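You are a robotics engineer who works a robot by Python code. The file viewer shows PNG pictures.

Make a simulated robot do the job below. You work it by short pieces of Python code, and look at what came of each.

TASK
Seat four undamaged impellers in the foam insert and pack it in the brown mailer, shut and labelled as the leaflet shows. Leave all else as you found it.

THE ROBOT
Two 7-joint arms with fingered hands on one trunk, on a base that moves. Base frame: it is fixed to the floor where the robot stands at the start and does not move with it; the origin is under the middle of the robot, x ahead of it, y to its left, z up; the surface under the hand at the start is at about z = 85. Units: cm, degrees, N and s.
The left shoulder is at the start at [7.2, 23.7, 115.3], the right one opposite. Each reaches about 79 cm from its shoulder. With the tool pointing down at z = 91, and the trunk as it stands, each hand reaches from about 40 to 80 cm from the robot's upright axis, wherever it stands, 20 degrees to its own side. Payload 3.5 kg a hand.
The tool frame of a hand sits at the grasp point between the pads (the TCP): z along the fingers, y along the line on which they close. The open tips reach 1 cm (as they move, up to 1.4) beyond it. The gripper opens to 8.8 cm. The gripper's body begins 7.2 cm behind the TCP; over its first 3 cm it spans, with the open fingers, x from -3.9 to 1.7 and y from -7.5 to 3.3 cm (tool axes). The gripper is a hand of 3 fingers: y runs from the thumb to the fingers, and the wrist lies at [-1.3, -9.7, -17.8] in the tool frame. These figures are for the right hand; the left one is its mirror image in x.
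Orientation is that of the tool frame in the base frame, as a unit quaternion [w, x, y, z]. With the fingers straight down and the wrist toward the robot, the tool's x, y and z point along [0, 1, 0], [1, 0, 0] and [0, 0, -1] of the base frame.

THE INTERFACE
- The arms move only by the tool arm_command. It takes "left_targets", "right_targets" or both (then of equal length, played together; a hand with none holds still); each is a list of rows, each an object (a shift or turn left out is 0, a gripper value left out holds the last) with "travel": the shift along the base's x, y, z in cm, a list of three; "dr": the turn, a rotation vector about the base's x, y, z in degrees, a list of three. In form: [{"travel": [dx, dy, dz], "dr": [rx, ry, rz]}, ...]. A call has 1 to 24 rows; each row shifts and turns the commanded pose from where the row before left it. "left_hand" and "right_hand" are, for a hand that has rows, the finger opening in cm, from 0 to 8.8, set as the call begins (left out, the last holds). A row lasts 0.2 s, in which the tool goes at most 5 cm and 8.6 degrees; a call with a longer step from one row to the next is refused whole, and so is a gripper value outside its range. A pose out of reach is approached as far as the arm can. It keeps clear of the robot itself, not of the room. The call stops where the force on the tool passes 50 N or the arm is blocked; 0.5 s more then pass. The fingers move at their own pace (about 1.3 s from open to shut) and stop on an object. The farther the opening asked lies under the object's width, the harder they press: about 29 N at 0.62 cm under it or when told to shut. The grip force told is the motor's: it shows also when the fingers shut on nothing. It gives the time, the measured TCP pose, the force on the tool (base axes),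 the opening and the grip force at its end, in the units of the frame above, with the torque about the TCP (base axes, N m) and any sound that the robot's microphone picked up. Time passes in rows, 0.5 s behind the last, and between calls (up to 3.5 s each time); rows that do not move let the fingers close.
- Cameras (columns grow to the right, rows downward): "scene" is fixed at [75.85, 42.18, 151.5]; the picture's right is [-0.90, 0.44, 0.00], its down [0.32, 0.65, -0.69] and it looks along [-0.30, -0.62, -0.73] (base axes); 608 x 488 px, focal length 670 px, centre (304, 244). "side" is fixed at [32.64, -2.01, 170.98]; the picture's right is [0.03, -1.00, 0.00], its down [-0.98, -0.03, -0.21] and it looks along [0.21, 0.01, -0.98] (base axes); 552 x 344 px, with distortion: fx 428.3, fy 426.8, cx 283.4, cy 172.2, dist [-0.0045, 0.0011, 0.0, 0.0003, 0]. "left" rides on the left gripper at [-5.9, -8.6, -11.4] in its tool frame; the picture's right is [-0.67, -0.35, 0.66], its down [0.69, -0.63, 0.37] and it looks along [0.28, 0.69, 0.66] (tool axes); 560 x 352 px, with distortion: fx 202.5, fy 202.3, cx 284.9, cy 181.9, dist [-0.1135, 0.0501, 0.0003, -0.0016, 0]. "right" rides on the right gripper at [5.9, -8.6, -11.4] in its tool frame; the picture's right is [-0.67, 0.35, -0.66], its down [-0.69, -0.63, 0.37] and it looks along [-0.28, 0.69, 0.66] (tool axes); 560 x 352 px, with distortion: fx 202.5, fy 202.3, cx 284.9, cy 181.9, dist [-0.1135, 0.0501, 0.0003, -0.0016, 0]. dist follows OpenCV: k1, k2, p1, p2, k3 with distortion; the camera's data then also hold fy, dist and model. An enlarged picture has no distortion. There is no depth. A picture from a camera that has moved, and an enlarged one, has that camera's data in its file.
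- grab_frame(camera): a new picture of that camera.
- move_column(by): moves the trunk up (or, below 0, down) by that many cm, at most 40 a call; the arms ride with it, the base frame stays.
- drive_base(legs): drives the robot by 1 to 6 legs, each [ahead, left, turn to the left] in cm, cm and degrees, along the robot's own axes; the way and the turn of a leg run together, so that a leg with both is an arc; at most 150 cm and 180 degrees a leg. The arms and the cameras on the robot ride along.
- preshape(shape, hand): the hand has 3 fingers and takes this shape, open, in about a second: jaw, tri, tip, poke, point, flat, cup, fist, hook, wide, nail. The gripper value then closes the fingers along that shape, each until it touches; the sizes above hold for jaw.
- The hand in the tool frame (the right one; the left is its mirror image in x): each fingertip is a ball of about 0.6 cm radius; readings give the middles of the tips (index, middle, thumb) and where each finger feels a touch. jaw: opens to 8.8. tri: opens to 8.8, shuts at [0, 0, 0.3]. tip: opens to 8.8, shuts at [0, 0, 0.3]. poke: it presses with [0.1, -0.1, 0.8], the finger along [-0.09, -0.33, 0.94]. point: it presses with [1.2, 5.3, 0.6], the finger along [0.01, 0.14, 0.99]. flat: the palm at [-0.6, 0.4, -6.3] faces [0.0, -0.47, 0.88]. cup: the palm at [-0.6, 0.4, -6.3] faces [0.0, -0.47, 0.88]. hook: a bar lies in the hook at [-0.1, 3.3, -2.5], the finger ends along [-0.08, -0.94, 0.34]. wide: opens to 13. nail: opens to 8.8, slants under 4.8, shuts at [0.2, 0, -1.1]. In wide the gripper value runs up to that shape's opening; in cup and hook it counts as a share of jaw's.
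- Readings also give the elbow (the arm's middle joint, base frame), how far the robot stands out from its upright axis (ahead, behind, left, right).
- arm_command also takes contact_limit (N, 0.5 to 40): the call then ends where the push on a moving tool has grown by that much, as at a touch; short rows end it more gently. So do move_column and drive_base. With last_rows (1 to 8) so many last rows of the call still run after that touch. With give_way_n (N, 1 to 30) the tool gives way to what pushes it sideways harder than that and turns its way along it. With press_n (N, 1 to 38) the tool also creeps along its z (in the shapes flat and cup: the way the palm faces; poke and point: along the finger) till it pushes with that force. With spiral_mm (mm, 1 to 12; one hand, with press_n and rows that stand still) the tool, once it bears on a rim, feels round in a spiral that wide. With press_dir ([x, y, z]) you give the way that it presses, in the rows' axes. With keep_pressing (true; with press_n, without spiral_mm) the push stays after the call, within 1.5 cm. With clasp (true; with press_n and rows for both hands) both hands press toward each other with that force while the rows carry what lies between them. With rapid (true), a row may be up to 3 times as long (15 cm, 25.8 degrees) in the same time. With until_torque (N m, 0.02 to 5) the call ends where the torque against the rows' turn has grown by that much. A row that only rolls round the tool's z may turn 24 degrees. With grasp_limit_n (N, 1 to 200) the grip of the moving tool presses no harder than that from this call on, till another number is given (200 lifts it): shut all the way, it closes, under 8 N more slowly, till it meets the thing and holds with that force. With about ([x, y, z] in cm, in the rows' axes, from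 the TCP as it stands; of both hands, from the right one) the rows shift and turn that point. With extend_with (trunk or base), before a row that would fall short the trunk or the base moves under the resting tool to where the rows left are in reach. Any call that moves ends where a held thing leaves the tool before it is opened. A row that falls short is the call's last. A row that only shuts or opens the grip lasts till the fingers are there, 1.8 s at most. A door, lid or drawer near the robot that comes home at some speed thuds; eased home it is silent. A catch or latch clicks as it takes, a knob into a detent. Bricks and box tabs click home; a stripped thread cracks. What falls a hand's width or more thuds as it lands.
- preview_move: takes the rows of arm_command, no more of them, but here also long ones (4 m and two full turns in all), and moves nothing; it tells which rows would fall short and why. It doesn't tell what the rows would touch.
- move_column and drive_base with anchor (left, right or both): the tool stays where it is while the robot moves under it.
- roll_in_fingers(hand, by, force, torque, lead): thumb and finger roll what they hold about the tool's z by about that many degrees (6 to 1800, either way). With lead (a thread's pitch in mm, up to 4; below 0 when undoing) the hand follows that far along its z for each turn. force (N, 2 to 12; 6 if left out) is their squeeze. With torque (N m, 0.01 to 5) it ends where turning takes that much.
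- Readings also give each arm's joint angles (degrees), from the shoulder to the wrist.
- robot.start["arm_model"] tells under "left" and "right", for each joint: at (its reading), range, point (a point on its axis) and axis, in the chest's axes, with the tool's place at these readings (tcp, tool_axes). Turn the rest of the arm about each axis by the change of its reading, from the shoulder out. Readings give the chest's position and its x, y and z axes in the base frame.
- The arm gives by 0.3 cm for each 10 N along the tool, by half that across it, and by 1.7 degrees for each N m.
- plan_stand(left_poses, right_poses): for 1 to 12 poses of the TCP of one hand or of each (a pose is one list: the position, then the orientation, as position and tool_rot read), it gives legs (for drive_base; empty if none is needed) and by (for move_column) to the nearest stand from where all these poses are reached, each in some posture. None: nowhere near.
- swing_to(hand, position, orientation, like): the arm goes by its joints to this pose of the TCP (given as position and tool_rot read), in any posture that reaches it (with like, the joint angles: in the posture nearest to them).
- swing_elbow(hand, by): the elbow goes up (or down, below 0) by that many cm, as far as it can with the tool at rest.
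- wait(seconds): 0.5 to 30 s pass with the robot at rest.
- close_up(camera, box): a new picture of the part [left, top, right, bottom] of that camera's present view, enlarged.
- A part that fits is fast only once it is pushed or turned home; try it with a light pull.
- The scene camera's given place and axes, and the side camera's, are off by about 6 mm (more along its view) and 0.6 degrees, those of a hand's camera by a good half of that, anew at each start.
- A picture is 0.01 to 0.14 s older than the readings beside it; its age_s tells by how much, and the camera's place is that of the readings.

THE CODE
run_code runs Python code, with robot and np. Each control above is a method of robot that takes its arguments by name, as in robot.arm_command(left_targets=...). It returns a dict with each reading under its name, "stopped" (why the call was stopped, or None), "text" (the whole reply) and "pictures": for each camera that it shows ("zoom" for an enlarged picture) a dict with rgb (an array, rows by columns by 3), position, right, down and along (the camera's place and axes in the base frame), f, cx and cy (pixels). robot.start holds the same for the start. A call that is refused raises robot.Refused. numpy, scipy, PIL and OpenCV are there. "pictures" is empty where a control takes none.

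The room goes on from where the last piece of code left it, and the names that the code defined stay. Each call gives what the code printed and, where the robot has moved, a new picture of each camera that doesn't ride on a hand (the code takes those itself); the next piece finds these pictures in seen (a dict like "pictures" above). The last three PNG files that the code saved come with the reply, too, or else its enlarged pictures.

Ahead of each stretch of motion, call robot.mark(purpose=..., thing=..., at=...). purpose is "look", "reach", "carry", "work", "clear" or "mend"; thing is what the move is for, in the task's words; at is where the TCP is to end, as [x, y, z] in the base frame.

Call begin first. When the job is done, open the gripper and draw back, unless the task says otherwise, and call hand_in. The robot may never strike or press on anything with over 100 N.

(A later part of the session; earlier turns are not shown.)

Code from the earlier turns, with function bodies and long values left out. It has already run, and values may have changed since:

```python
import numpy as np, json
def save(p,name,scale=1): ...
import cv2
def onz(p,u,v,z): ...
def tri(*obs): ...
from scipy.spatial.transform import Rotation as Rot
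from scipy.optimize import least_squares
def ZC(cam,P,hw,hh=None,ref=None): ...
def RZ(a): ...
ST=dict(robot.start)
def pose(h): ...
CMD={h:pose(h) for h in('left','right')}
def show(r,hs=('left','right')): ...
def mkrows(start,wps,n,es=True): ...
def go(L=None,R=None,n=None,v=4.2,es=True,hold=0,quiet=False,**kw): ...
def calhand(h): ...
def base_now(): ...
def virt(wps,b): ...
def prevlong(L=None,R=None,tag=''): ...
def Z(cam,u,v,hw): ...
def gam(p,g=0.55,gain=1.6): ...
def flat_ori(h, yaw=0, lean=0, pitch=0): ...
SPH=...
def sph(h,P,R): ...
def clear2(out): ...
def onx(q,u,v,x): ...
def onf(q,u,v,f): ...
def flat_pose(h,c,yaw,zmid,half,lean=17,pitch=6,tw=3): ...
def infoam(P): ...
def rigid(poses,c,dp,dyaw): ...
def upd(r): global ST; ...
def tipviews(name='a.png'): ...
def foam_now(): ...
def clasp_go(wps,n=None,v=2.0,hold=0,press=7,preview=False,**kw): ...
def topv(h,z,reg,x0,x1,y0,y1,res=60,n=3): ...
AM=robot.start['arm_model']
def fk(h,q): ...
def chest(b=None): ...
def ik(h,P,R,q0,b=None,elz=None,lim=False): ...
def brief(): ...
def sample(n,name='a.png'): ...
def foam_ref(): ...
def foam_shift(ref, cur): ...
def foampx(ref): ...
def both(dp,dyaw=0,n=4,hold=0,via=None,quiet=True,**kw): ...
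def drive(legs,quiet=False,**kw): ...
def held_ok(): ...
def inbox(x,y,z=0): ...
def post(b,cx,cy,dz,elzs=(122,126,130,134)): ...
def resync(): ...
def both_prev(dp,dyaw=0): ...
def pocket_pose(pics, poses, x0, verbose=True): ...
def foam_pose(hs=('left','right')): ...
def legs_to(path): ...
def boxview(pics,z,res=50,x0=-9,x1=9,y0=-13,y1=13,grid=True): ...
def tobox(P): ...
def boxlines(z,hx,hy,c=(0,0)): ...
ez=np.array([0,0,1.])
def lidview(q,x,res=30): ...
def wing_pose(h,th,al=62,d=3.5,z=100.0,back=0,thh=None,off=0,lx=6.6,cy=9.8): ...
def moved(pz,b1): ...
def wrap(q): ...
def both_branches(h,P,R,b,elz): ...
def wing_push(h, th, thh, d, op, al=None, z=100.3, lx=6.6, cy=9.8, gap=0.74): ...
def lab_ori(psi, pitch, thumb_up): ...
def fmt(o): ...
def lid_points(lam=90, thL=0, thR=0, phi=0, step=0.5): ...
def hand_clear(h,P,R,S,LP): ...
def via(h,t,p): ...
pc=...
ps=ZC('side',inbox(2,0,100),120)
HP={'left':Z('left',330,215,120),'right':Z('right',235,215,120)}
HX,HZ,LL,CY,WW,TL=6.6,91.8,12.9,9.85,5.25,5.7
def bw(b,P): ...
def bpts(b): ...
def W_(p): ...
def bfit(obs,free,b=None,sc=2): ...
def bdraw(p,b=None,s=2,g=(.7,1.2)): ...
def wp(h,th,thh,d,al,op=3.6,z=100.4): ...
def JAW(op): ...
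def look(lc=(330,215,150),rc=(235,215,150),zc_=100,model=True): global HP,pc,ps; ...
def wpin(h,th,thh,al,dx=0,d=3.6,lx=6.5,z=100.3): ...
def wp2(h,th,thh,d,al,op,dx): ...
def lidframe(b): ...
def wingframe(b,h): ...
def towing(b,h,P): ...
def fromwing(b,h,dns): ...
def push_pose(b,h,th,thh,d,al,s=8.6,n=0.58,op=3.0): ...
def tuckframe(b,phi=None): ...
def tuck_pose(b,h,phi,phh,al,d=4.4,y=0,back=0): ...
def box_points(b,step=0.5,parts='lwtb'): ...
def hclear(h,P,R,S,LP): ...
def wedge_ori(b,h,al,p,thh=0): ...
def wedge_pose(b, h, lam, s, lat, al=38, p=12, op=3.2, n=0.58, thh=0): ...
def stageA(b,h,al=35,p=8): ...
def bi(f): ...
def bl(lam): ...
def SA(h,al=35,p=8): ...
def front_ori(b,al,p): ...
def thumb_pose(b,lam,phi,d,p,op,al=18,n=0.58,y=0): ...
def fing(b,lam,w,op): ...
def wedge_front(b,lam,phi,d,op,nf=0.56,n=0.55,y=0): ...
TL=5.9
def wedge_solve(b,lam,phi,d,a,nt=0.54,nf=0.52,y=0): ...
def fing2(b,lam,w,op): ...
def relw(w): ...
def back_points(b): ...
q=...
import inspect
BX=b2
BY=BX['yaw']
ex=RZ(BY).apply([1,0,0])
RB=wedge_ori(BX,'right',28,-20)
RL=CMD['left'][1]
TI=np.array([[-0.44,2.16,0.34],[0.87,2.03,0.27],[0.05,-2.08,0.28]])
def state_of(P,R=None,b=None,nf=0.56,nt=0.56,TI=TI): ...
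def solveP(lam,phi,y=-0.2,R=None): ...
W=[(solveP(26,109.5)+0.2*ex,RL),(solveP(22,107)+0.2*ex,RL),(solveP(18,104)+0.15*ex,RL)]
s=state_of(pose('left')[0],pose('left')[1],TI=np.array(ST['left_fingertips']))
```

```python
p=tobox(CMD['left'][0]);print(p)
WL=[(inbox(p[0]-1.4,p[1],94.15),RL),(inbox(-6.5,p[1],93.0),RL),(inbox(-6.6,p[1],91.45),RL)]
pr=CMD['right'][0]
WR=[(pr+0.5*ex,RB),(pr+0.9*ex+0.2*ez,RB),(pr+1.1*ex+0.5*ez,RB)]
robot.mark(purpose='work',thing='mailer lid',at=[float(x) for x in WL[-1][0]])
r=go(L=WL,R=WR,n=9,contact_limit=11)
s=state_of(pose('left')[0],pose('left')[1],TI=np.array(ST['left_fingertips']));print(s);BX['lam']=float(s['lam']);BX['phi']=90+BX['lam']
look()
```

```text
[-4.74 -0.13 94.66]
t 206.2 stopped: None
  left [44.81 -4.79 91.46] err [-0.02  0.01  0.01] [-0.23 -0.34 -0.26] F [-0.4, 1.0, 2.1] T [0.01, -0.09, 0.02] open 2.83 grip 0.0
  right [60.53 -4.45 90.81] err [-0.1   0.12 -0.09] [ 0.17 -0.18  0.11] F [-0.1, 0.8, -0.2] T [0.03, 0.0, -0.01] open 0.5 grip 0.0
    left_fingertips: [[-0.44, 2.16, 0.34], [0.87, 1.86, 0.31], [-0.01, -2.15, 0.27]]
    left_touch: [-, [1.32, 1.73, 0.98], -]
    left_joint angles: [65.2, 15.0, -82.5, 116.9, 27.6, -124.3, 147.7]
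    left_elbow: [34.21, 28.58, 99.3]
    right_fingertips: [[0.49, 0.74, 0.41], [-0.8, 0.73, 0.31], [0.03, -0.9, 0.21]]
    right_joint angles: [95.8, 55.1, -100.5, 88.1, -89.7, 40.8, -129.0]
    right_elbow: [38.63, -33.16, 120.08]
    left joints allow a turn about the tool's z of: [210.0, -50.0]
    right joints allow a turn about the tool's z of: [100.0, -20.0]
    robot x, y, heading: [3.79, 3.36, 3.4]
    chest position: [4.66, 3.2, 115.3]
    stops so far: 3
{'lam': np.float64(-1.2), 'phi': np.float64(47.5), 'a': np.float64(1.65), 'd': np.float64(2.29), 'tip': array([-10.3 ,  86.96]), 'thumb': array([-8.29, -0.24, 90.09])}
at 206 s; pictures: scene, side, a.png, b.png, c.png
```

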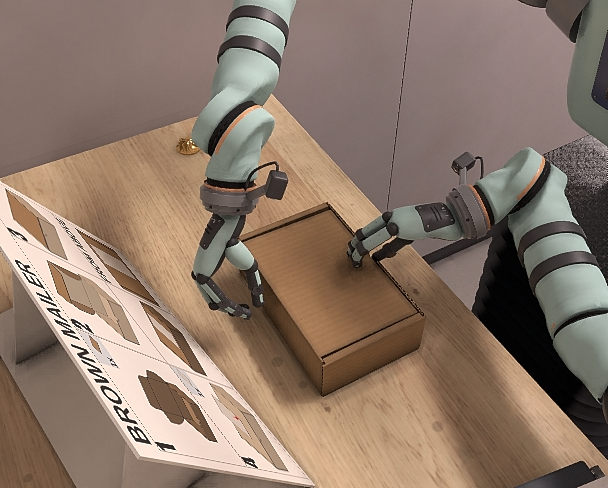

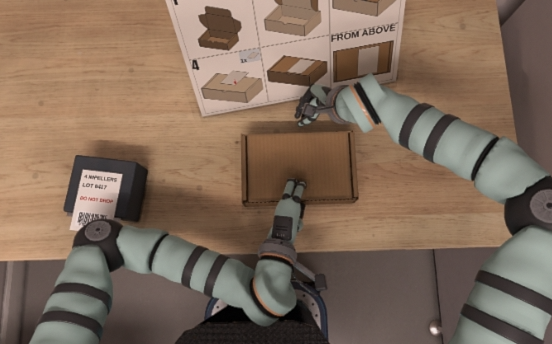

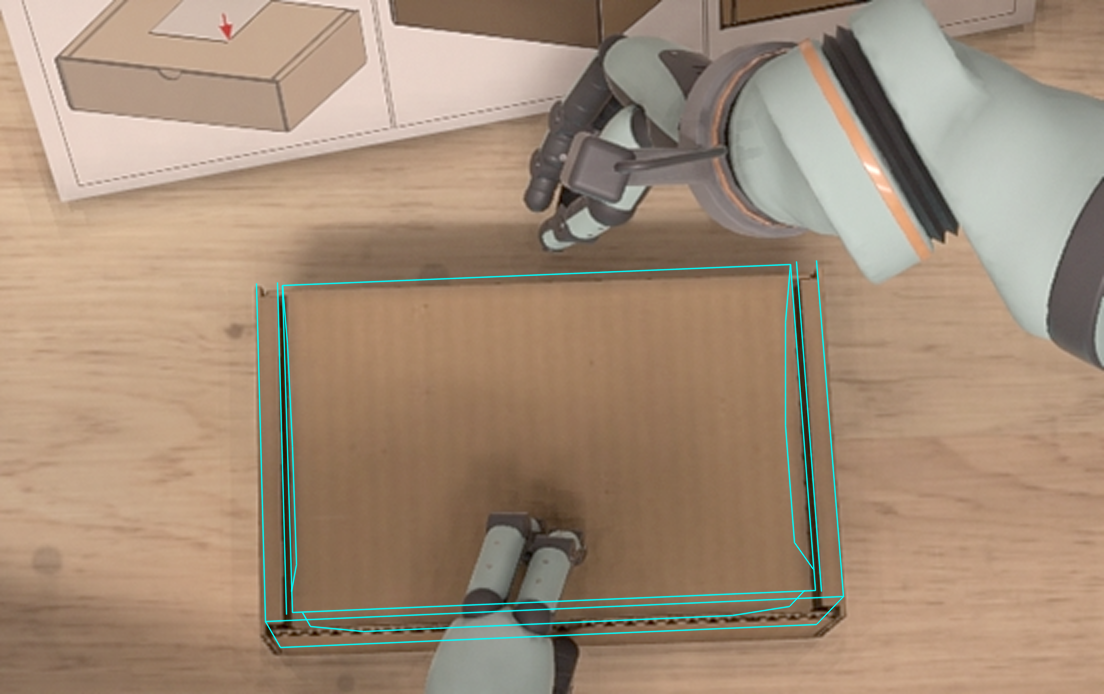

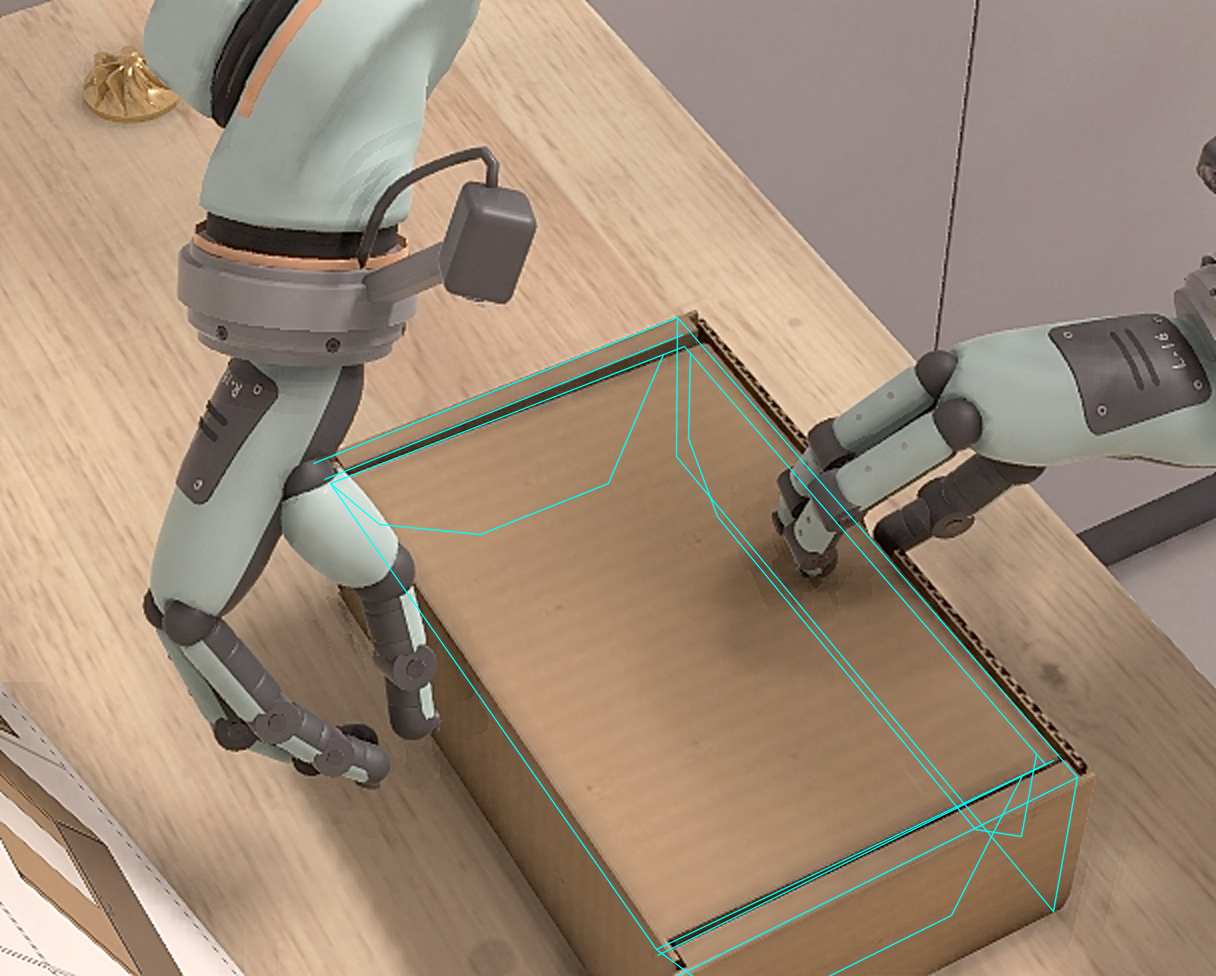

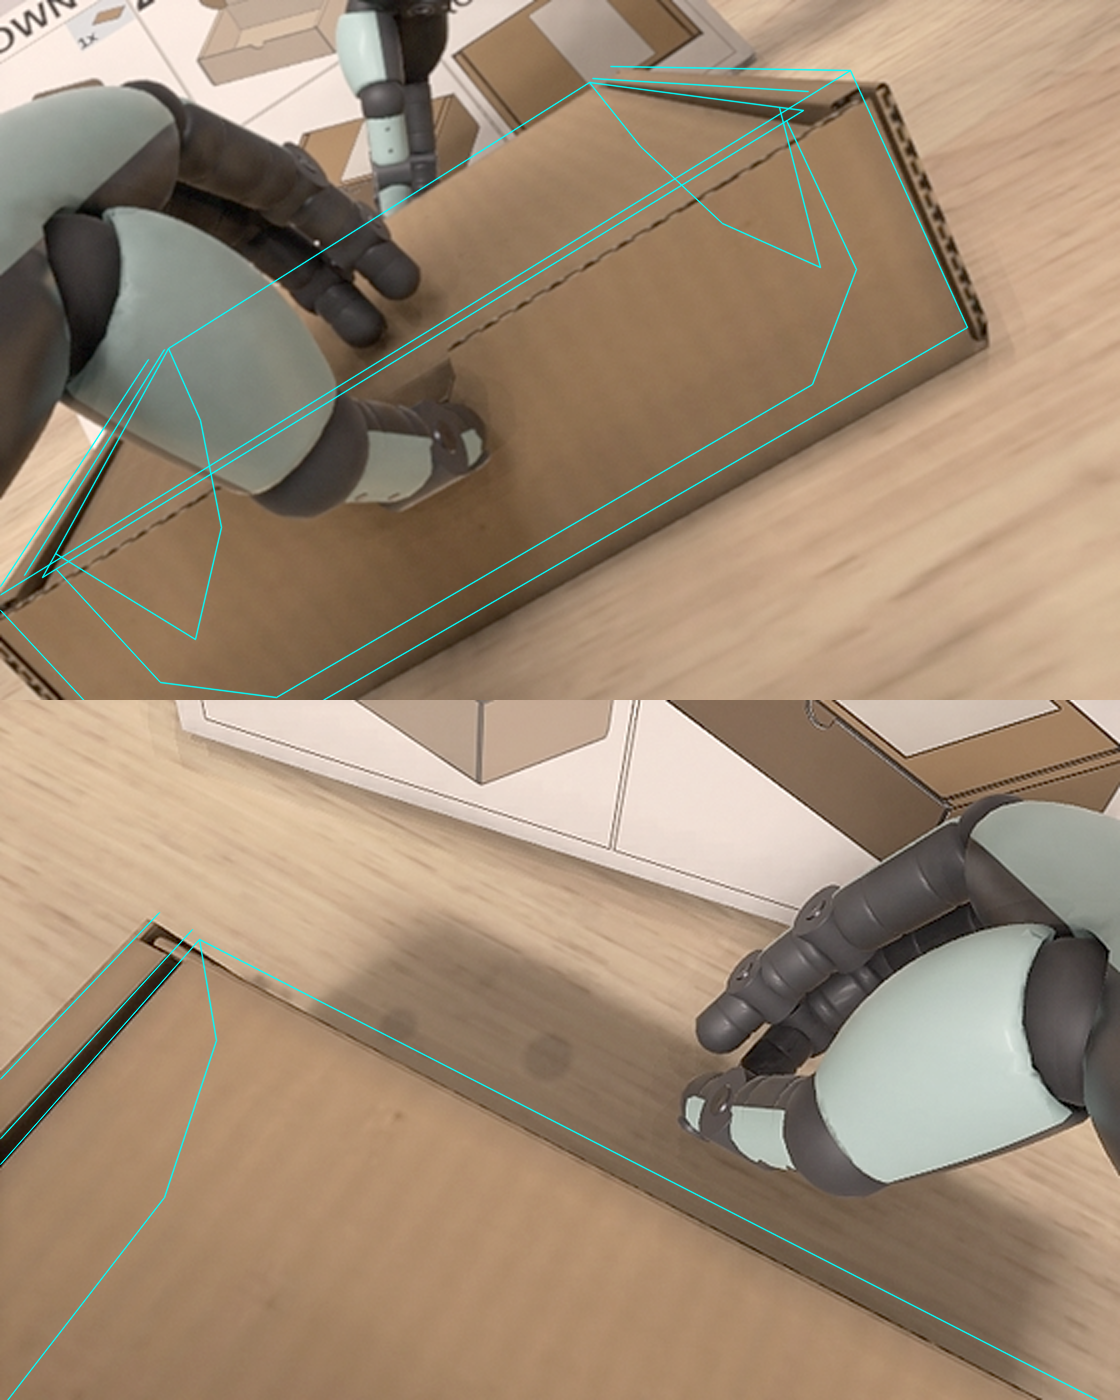

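```python
obs=[(ps,dict(BL=(260,292),BR=(820,274),FL=(266,633),FR=(845,612))),
 (pc,dict(FL=(1093,776),FR=(693,312),lidR=(708,346),lidL=(1062,762))),
 (HP['left'],dict(FR=(878,85),FbR=(987,346))),
 (HP['right'],dict(BL=(148,226),hingeL=(188,252)))]
b2=bfit(obs,['x','y','yaw','lam','bt'])
p1=robot.close_up(camera='scene',box=[220,190,440,400])['pictures']['zoom']
save(cv2.resize(gam(p1,.7,1.2).astype(np.uint8),None,fx=2,fy=2,interpolation=cv2.INTER_CUBIC),'a.png')
p2=robot.close_up(camera='side',box=[180,20,410,120])['pictures']['zoom']
save(cv2.resize(p2['rgb'],None,fx=2,fy=2,interpolation=cv2.INTER_CUBIC),'b.png')
p3=robot.close_up(camera='side',box=[50,140,170,245])['pictures']['zoom']
save(cv2.resize(p3['rgb'],None,fx=2,fy=2,interpolation=cv2.INTER_CUBIC),'c.png')
```

```text
{'x': 50.89, 'y': -4.24, 'yaw': 3.26, 'lam': -2.07, 'thL': 88, 'thR': 88, 'phi': 88.8, 'bt': -1.94} [0.06 0.07 0.16 0.11 0.11 0.07 0.12 0.07 0.28 0.13 0.05 0.19]
at 206 s; pictures: a.png, b.png, c.png
```

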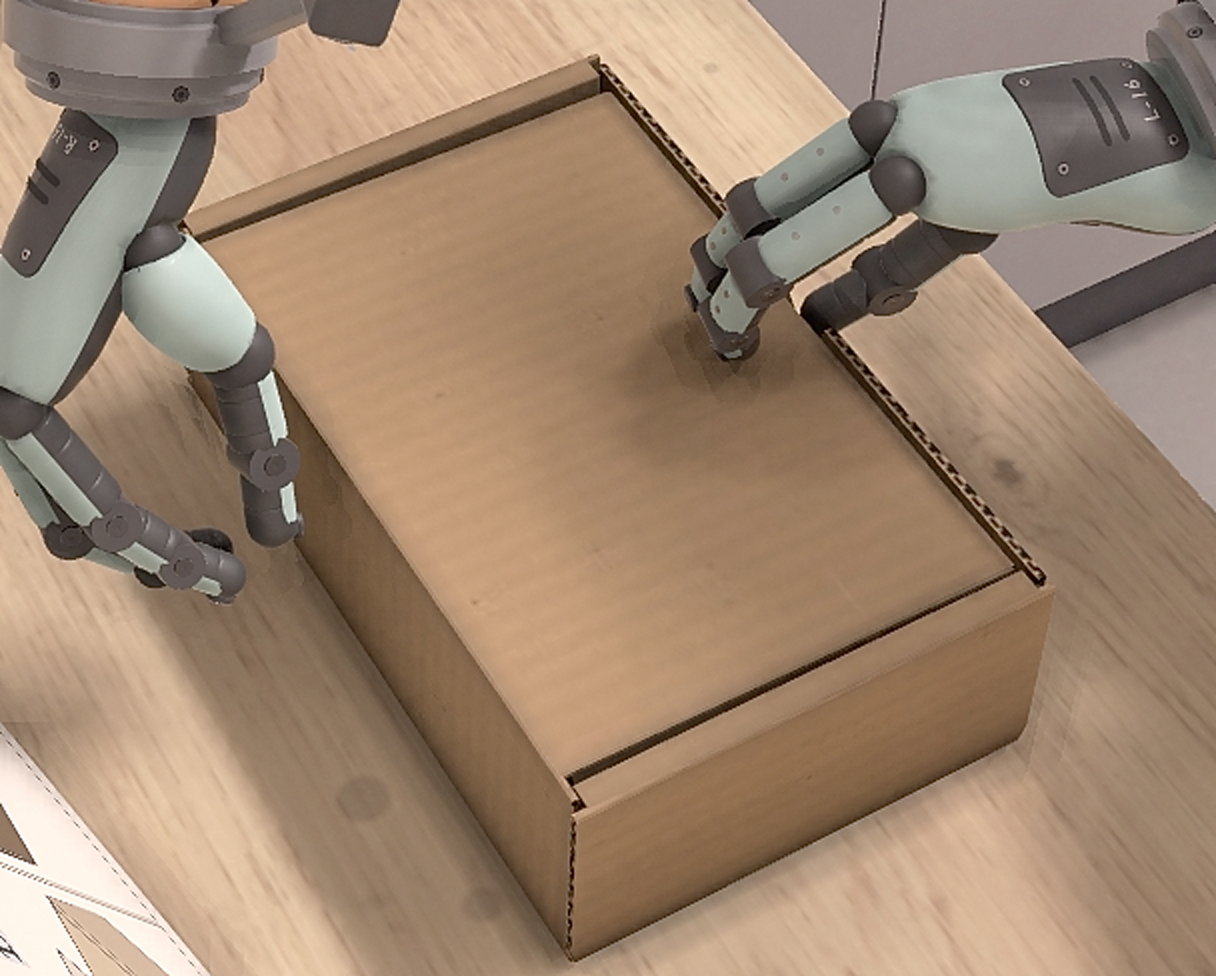

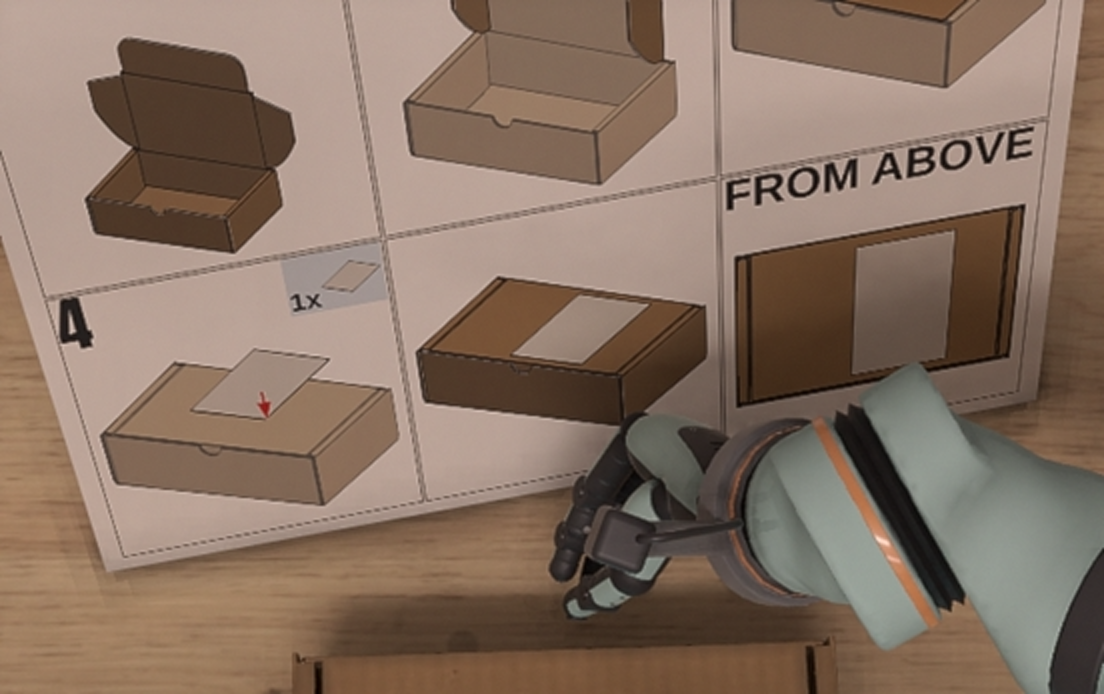

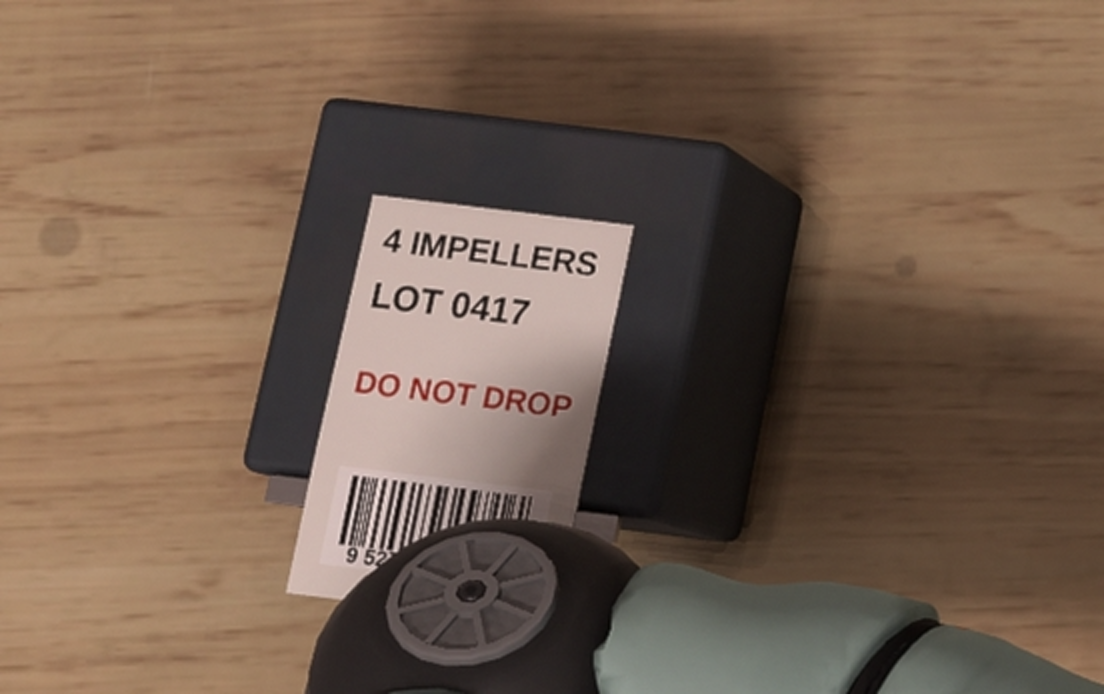

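```python
BX=b2;BX['phi']=88;BC=np.array([BX['x'],BX['y']]);BY=BX['yaw'];ex=RZ(BY).apply([1,0,0]);ey=RZ(BY).apply([0,1,0])
print(AM['left']['range'])
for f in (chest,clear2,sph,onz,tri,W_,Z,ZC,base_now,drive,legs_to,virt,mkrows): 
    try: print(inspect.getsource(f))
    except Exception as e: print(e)
q=W_(p3)
for k,(u,v) in dict(farL=(372,195),farR=(634,225),nearL=(288,593),lipL0=(269,477),lipL1=(265,500),lipR0=(619,515),sFL=(245,468),sBL=(328,99),sBR=(724,144),sFR=(660,520)).items():
    print(k,np.round(onz(q,u/2,v/2,92.55),2))
print('foot',np.round(onz(q,802/2,203/2,85.1),2),np.round(onz(q,740/2,540/2,85.1),2))
print(base_now())
```

```text
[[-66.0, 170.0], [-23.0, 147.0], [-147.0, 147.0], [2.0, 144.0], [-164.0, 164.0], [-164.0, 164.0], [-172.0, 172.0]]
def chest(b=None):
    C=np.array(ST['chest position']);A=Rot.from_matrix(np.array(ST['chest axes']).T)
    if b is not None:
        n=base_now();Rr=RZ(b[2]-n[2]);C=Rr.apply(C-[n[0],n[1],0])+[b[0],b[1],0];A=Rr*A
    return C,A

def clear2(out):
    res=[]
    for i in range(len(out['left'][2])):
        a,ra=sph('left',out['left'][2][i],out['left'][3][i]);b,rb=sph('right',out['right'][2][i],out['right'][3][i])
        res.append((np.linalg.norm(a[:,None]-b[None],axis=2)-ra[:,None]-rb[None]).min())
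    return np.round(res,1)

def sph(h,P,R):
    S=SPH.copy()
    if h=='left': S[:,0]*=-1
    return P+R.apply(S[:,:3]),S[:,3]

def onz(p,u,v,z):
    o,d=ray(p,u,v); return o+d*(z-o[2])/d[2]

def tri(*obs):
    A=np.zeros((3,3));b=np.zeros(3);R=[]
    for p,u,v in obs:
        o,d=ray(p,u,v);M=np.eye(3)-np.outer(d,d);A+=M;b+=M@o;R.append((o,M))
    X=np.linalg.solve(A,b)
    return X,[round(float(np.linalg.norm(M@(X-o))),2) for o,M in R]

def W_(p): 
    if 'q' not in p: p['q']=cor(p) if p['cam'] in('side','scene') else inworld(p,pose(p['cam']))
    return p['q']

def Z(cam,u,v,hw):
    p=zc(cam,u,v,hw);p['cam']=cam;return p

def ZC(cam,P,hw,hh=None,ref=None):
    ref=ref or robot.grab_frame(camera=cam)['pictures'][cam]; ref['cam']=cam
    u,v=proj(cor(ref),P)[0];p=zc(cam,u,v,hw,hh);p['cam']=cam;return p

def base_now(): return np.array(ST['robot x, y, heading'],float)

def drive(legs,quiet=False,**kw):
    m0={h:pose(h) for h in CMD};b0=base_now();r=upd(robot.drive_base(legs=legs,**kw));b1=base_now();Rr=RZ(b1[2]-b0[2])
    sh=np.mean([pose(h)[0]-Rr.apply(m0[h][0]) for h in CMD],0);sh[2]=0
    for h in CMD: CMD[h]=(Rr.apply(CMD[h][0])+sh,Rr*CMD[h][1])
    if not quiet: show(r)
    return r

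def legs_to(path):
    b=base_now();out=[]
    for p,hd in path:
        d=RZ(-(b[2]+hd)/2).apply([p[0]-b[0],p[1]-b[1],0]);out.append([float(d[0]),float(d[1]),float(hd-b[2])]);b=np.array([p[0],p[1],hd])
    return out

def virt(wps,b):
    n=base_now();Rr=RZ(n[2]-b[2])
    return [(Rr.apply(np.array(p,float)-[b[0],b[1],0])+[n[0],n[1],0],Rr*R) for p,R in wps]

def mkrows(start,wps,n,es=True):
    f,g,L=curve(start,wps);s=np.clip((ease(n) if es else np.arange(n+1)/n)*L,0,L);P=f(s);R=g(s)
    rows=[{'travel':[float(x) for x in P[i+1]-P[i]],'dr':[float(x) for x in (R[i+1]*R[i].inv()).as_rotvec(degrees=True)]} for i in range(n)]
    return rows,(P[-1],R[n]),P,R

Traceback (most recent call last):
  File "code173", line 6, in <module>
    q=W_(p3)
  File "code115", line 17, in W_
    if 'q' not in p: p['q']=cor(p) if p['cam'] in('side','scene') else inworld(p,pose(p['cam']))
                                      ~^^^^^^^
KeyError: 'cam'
at 206 s; pictures: none, as the robot has not moved
```

```python
p3['cam']='side';q=W_(p3)
for k,(u,v) in dict(farL=(372,195),farR=(634,225),nearL=(288,593),lipL0=(269,477),lipL1=(265,500),lipR0=(619,515),sFL=(245,468),sBL=(328,99),sBR=(724,144),sFR=(660,520)).items():
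    print(k,np.round(onz(q,u/2,v/2,92.55),2))
print('foot',np.round(onz(q,802/2,203/2,85.1),2),np.round(onz(q,740/2,540/2,85.1),2))
print(base_now());print(SPH)
for k in ST: 
    if 'stand' in k or 'out' in k: print(k,ST[k])
pcs=Z('scene',540,450,68)
save(cv2.resize(gam(pcs,.6,1.2).astype(np.uint8),None,fx=2,fy=2,interpolation=cv2.INTER_CUBIC),'a.png')
pl=robot.grab_frame(camera='left')['pictures']['left'];pr_=robot.grab_frame(camera='right')['pictures']['right']
save(np.vstack([cv2.resize(p['rgb'],None,fx=2,fy=2,interpolation=cv2.INTER_CUBIC) for p in(pl,pr_)]),'b.png')
```

```text
farL [48.83 36.52 92.55]
farR [48.15 28.91 92.55]
nearL [37.45 37.46 92.55]
lipL0 [40.67 38.42 92.55]
lipL1 [40.02 38.44 92.55]
lipR0 [39.86 28.47 92.55]
sFL [40.9  39.12 92.55]
sBL [51.63 38.14 92.55]
sBR [50.59 26.57 92.55]
sFR [39.75 27.31 92.55]
foot [50.45 26.62 85.1 ] [39.87 27.55 85.1 ]
[3.79 3.36 3.4 ]
[[ -1.3  -9.7 -17.8   5. ]
 [ -0.8  -4.5 -12.5   3.6]
 [ -0.5   0.   -8.    2.8]
 [  0.    4.   -3.5   1.5]
 [  0.    2.    0.    1.2]
 [  0.   -2.    0.    1. ]
 [  0.   -3.5  -6.    2. ]
 [  5.9  -8.6 -11.4   2.5]
 [  2.5  -9.  -14.    1.5]]
stands out [62.4, 26.5, 31.2, 46.1]
left joints allow a turn about the tool's z of [210.0, -50.0]
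right joints allow a turn about the tool's z of [100.0, -20.0]
at 206 s; pictures: a.png, b.png
```

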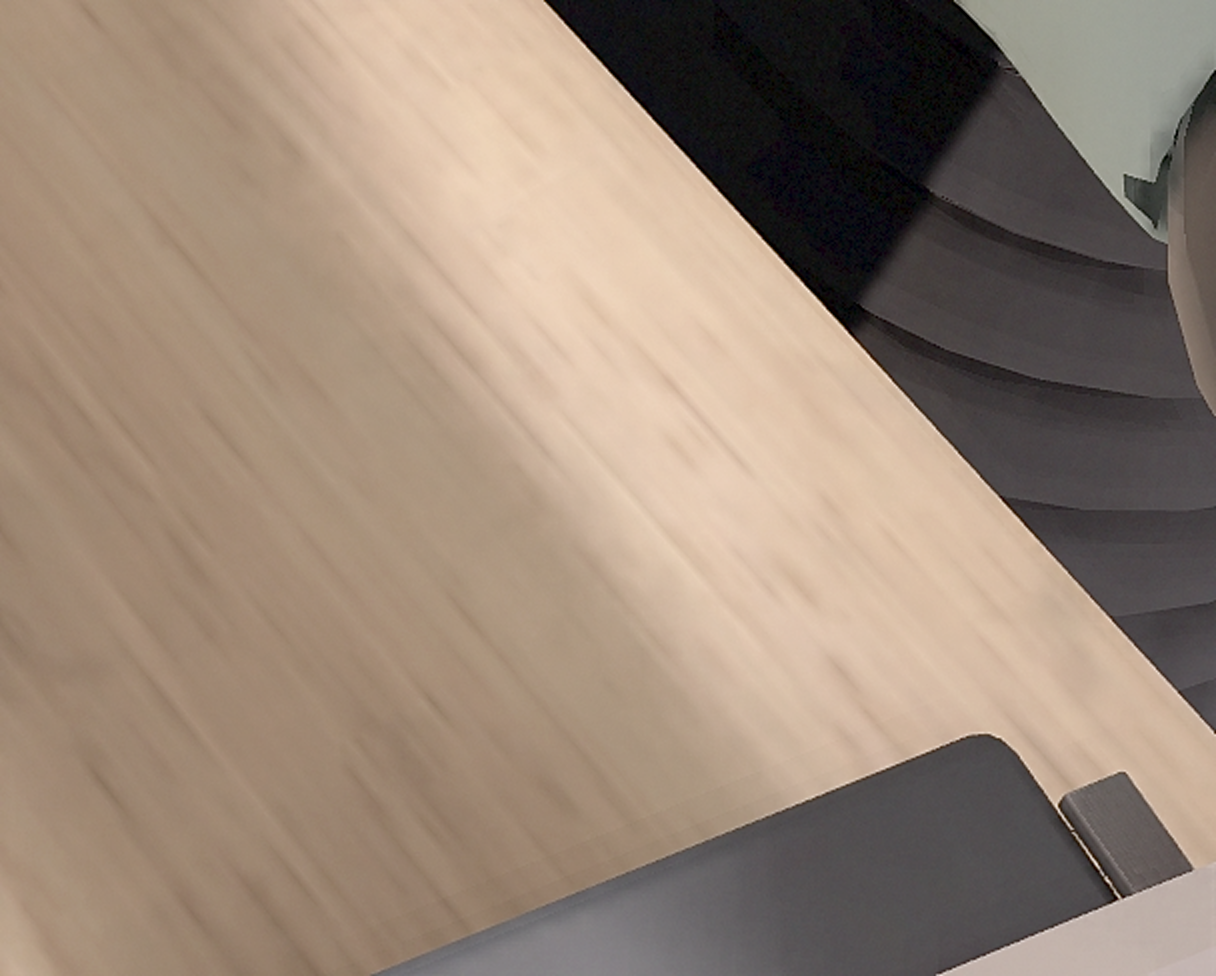

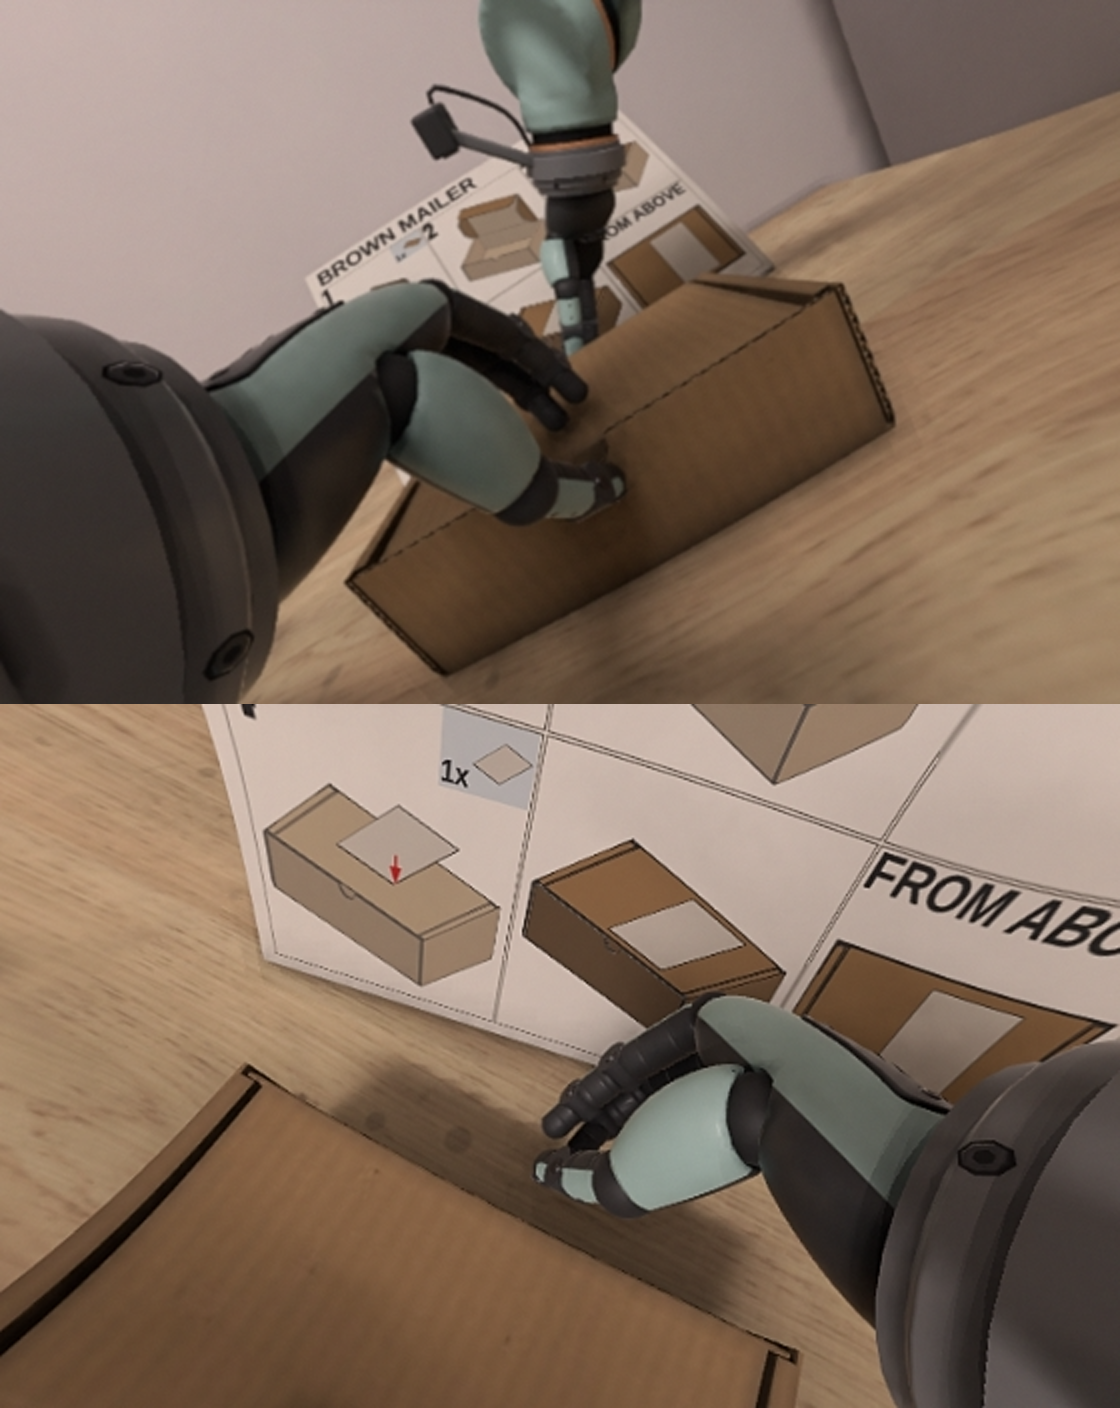

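```python
LY=-4.9;LF=np.array([37.12,33.66,92.55]);LA=RZ(LY).apply([1,0,0]);LB=RZ(LY).apply([0,1,0])
RG=np.array(AM['left']['range'])
def boxd(p,lo,hi): 
    d=np.maximum(np.maximum(np.array(lo)-p,p-np.array(hi)),0);return np.linalg.norm(d,axis=-1)
def armclear(h,P,R,pts,b=None,op=0.3):
    b=base_now() if b is None else b
    S=JAW(op).copy()
    if h=='left': S[:,0]*=-1
    Cn=P+R.apply(S[8:,:3]);rr=S[8:,3]
    el,wr,sh=pts[3],pts[5],pts[1]
    A=np.array([el+(wr-el)*u for u in np.linspace(0,1,6)]+[sh+(el-sh)*u for u in (.5,.75)]);ra=np.array([5.3,4.8,4.8,4.6,4.6,5,5,5])
    X=np.vstack([Cn,A]);r=np.r_[rr,ra]
    tab=(boxd(X,[33,-50,81],[95,66,85.1])-r).min();st=(boxd(X,[37,26.5,85],[51.6,39,92.6])-r).min()
    bx=(boxd(np.array([tobox(x) for x in X]),[-6.85,-10.9,85],[6.75,10.9,91.7])-r).min()
    Xb=RZ(-b[2]).apply(X[:-2]-[b[0],b[1],0]);tr=(np.hypot(Xb[:,0],Xb[:,1])-r[:-2]).min()
    return np.round([tab,st,bx,tr],1)
def sols(h,P,R,b=None,elzs=(88,92,96,100,104,108,112)):
    b=base_now() if b is None else b;out=[]
    for elz in elzs:
        for q0 in([60,40,-50,110,0,-60,100],[60,40,-50,110,0,60,-80]):
            q,e,pts=ik(h,P,R,np.array(q0,float),b,elz=elz)
            if e>0.05 or abs(pts[3][2]-elz)>1: continue
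            for qq in(q.copy(),np.r_[q[:4],q[4]+180,-q[5],q[6]+180]):
                qq[4:]=wrap(qq[4:]);m=np.minimum(qq-RG[:,0],RG[:,1]-qq).min()
                p_,r_,_=fk(h,qq);p0,r0,_=fk(h,q)
                if np.linalg.norm(p_-p0)>1.5: continue
                out.append((elz,np.round(qq).astype(int),int(m),np.round(pts[3]).astype(int),armclear(h,P,R,pts,b)))
            break
    return out
def pick_pose(psi,pitch,tu,y=0,d=1.0): return LF+d*LA+y*LB,RZ(LY)*lab_ori(psi,pitch,tu)
def place_pose(psi,pitch,tu,y=0,d=1.0,h=None):
    h=h if h is not None else 2.2
    return inbox(-5.7+d+0.3,-2+y,91.5+h),RZ(BY)*lab_ori(psi,pitch,tu)
for tu,psi,p1,p2 in((False,0,15,30),(False,-30,15,30),(True,0,0,5),(True,-30,0,5),(True,-50,0,5)):
    print('=== thumb_up',tu,'psi',psi)
    for nm,w in(('pick',pick_pose(psi,p1,tu)),('place',place_pose(psi,p2,tu))):
        for s in sols('left',*w):
            if s[2]>0: print(nm,*s)
```

```text
=== thumb_up False psi 0
pick 88 [-24 -11  19 127 134 -45 -99] 12 [-6 22 88] [ 6.5  4.2 27.2 15.3]
pick 92 [-29  25  -3 127  32  29   4] 17 [-10  38  92] [ 6.5  4.2 27.2 29.5]
pick 96 [ -26   44  -15  127 -110  -45  160] 12 [-7 47 96] [ 6.5  4.2 27.2 30.5]
pick 108 [  30   80  -91  129  -54 -113  169] 2 [ 13  56 108] [ 6.5  4.2 27.2 30.5]
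place 88 [ 32  -6 -67  96 -45 -96 102] 17 [20 21 88] [ 4.6 12.6  4.9 15.1]
place 92 [  49   -1  -78   96  -19 -120  121] 22 [27 22 92] [ 3.8  5.5  4.9 18.3]
place 96 [  60    1  -86   96    4 -137  139] 23 [31 22 96] [ 4.6  2.9  4.9 19.3]
place 100 [  70    1  -93   96   28 -153  160] 11 [ 34  21 100] [ 4.6  4.6  4.9 19.5]
=== thumb_up False psi -30
pick 88 [-18  15  18 114 156 -60 -82] 7 [-5 35 88] [ 4.4  2.6 31.7 27.6]
pick 96 [ -22   46   -4  114 -156  -50 -129] 8 [-5 48 96] [ 4.4  2.6 31.7 35.4]
pick 100 [ -20   58  -14  114 -133  -56 -144] 27 [ -2  52 100] [ 4.4  2.6 31.7 35.4]
pick 104 [ -14   70  -28  114 -114  -66 -154] 17 [  1  55 104] [ 4.4  2.6 31.7 35.4]
pick 108 [   1   81  -50  115  -97  -80 -159] 12 [  7  57 108] [ 4.4  2.6 31.7 35.4]
pick 112 [  39   86  -99  116  -77 -102 -158] 14 [ 14  57 112] [ 4.4  2.6 31.7 35.4]
place 88 [ 32  11 -66 108 -47 -66 112] 34 [21 30 88] [ 3.9  9.6  3.7 19.1]
place 92 [ 46  16 -77 108 -35 -83 126] 35 [27 31 92] [ 3.6  4.3  3.7 19.7]
place 96 [ 57  18 -87 108 -24 -97 139] 33 [32 31 96] [ 3.9  1.1  3.7 19.7]
place 100 [  67   18  -95  108  -12 -108  151] 20 [ 35  30 100] [ 3.9  2.5  3.7 19.7]
place 104 [  77   16 -103  108    0 -119  164] 7 [ 37  28 104] [ 3.9  5.3  3.7 19.7]
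place 112 [  95    8 -119  108   31 -138 -164] 8 [ 39  21 112] [ 3.9 12.7  3.7 19.7]
=== thumb_up True psi 0
=== thumb_up True psi -30
pick 108 [ -29   72    8  138 -105   33    2] 5 [ -2  55 108] [ 5.   3.1 31.2 38.7]
pick 112 [ -31   81    6  138   65  -23 -169] 2 [  0  57 112] [ 5.   3.1 31.2 38.7]
pick 112 [ -31   81    6  138 -115   23   11] 5 [  0  57 112] [ 5.   3.1 31.2 38.7]
place 88 [ 15 -22 -41 113 129  99 -23] 1 [12 14 88] [ 6.6 19.9  2.8  8.8]
place 108 [ 82  19 -84 115  52 -96 -60] 28 [ 38  28 108] [ 6.6 10.1  2.8 22.4]
place 112 [ 90  20 -91 115  53 -91 -53] 28 [ 39  27 112] [ 6.6 13.8  2.8 22.4]
=== thumb_up True psi -50
pick 88 [  -4   24   30  128  119 -117  169] 2 [ 3 41 88] [ 4.9  1.4 32.5 32. ]
pick 92 [-10  37  23 127 116 -96 161] 10 [ 0 46 92] [ 4.9  1.4 32.5 37.4]
pick 96 [-14  47  19 127 115 -81 155] 16 [-1 50 96] [ 4.9  1.4 32.5 41. ]
pick 100 [-18  57  15 127 115 -68 150] 17 [ -1  52 100] [ 4.9  1.4 32.5 42.7]
pick 104 [-20  65  12 127 117 -57 145] 17 [ -1  55 104] [ 4.9  1.4 32.5 43.8]
pick 108 [-23  74   9 127 121 -46 138] 17 [  0  56 108] [ 4.9  1.4 32.5 44.2]
pick 112 [-25  83   5 126 127 -36 129] 17 [  2  57 112] [ 4.9  1.4 32.5 44.2]
place 88 [  32    1  -41  117   44  -97 -138] 24 [21 25 88] [ 6.1  9.1  1.3 22. ]
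place 92 [  44   14  -51  117   47  -89 -123] 26 [27 31 92] [ 3.5  3.6  1.3 25.5]
place 104 [ 70  28 -75 118  46 -73 -97] 25 [ 36  34 104] [ 6.5  6.2  1.3 25.7]
place 108 [ 78  30 -82 118  44 -68 -89] 25 [ 37  34 108] [ 6.5  9.7  1.3 25.7]
place 112 [ 87  31 -90 118  42 -63 -81] 25 [ 38  33 112] [ 6.5 12.2  1.3 25.7]
at 206 s; pictures: none, as the robot has not moved
```

```python
def sols2(h,P,R,b=None,elzs=(92,96,100,104,108)):
    b=base_now() if b is None else b;out=[]
    for elz in elzs:
        seen_=set()
        for arm in([60,20,-80,110],[-15,55,-15,115]):
          for w in([0,-60,140],[-130,-60,-150],[50,60,30],[140,80,-50],[-60,60,-30]):
            q,e,pts=ik(h,P,R,np.array(arm+w,float),b,elz=elz);q[4:]=wrap(q[4:])
            if e>0.05 or abs(pts[3][2]-elz)>1 or pts[3][1]<15: continue
            m=np.minimum(q-RG[:,0],RG[:,1]-q).min();key=tuple(np.round(q/6).astype(int))
            if m<0 or np.sign(q[5]) in seen_: continue
            seen_.add(np.sign(q[5]));out.append((elz,np.round(q).astype(int),int(m),np.round(pts[3]).astype(int),armclear(h,P,R,pts,b)))
    return out
for psi in(-15,-30):
    print('== psi',psi)
    for nm,w in(('pick',pick_pose(psi,15,False)),('place',place_pose(psi,28,False))):
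        for s in sols2('left',*w): print(nm,*s)
for psi in(0,-15,-30):
    P,R=pick_pose(psi,15,False);P2,R2=place_pose(psi,28,False)
    p0,Q0=CMD['left']
    W=[(p0+[-2,1,6],Q0),(np.array([36,18,101.]),Rot.concatenate([Q0,R]).mean()),(P-6*R.apply([0,0,1]),R),(P,R),(P+[-1,0,8],R),(P2+[0,0,8],R2),(P2,R2)]
    prevlong(L=W,tag=f'psi {psi}')
```

```text
== psi -15
pick 92 [-26  28   3 121 -13  36  29] 22 [-8 40 92] [ 5.8  3.7 30.2 32.3]
pick 96 [ -26   44   -7  121 -140  -40 -161] 10 [-7 47 96] [ 5.8  3.7 30.2 32.6]
pick 96 [-26  44  -7 121  20  40  -2] 22 [-7 47 96] [ 5.8  3.7 30.2 32.6]
pick 100 [-23  58 -18 122  38  52 -23] 22 [ -4  52 100] [ 5.8  3.7 30.2 32.6]
pick 104 [-15  71 -32 122  47  67 -38] 21 [  1  55 104] [ 5.8  3.7 30.2 32.6]
pick 108 [  5  82 -60 123  50  87 -51] 20 [  7  57 108] [ 5.8  3.7 30.2 32.6]
place 92 [  48    8  -80  103  -27 -103  124] 31 [28 27 92] [ 3.4  3.9  4.4 18.6]
place 92 [  48    8  -80  103   88  103 -121] 31 [28 27 92] [ 3.4  3.9  4.4 18.6]
place 96 [  59   10  -88  103  -11 -118  138] 32 [32 26 96] [ 4.7  0.9  4.4 18.6]
place 96 [  59   10  -88  103   89  118 -121] 32 [32 26 96] [ 4.7  0.9  4.4 18.6]
place 100 [  69    9  -96  103    5 -130  153] 18 [ 35  25 100] [ 4.7  2.6  4.4 18.6]
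place 100 [  69    9  -96  103   91  130 -121] 32 [ 35  25 100] [ 4.7  2.6  4.4 18.6]
place 104 [  79    8 -103  103   23 -142  170] 1 [ 37  23 104] [ 4.7  6.6  4.4 18.6]
place 104 [  79    8 -103  103   92  142 -121] 21 [ 37  23 104] [ 4.7  6.6  4.4 18.6]
place 108 [  88    5 -110  103   43 -153 -171] 1 [ 37  20 108] [ 4.7 11.3  4.4 18.6]
place 108 [  88    5 -110  103   95  153 -119] 11 [ 37  20 108] [ 4.7 11.3  4.4 18.6]
== psi -30
pick 92 [-22  32   6 114 -26  50  47] 30 [-6 43 92] [ 4.4  2.6 31.7 35.1]
pick 96 [ -22   46   -4  114 -156  -50 -129] 8 [-5 48 96] [ 4.4  2.6 31.7 35.4]
pick 96 [-22  46  -4 114  -2  50  25] 30 [-5 48 96] [ 4.4  2.6 31.7 35.4]
pick 100 [ -20   58  -14  114 -133  -56 -144] 27 [ -2  52 100] [ 4.4  2.6 31.7 35.4]
pick 100 [-20  58 -14 114  17  56   6] 29 [ -2  52 100] [ 4.4  2.6 31.7 35.4]
pick 104 [ -14   70  -28  114 -114  -66 -154] 17 [  1  55 104] [ 4.4  2.6 31.7 35.4]
pick 104 [-14  70 -28 114  30  66 -10] 29 [  1  55 104] [ 4.4  2.6 31.7 35.4]
pick 108 [   1   81  -50  115  -97  -80 -159] 12 [  7  57 108] [ 4.4  2.6 31.7 35.4]
pick 108 [  1  81 -50 115  38  80 -25] 28 [  7  57 108] [ 4.4  2.6 31.7 35.4]
place 92 [ 46  16 -78 107 -38 -83 127] 36 [27 31 92] [ 3.3  4.3  3.6 19.7]
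place 92 [  46   16  -78  107   95   83 -101] 36 [27 31 92] [ 3.3  4.3  3.6 19.7]
place 96 [ 57  18 -88 107 -26 -97 139] 32 [32 31 96] [ 3.3  1.1  3.6 19.7]
place 96 [ 57  18 -88 107  95  97 -99] 36 [32 31 96] [ 3.3  1.1  3.6 19.7]
place 100 [  67   17  -96  107  -14 -109  152] 20 [ 35  29 100] [ 3.3  2.5  3.6 19.7]
place 100 [ 67  17 -96 107  96 109 -98] 36 [ 35  29 100] [ 3.3  2.5  3.6 19.7]
place 104 [  77   15 -104  107   -1 -120  165] 6 [ 37  27 104] [ 3.3  5.3  3.6 19.7]
place 104 [  77   15 -104  107   98  120  -96] 36 [ 37  27 104] [ 3.3  5.3  3.6 19.7]
place 108 [  86   12 -112  107  100  131  -94] 33 [ 38  24 108] [ 3.3  9.1  3.6 19.7]
psi 0 left hand would fall short: row 2, 3, 4, 5, 6 (row 2: joint 4 at its end (1 is at the shoulder); short by 13.8 cm and 13.0 degrees; another posture of the arm reaches the last pose; with extend_with the robot looks for a place from which the rows are in reach)
psi -15 left hand would fall short: row 2, 3, 4, 5, 6 (row 2: joint 4 at its end (1 is at the shoulder); short by 14.2 cm and 13.0 degrees; another posture of the arm reaches the last pose; with extend_with the robot looks for a place from which the rows are in reach)
psi -30 left hand would fall short: row 2, 3, 4, 5, 6 (row 2: joint 4 at its end (1 is at the shoulder); short by 14.8 cm and 15.0 degrees; another posture of the arm reaches the last pose; with extend_with the robot looks for a place from which the rows are in reach)
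at 206 s; pictures: scene, side
```

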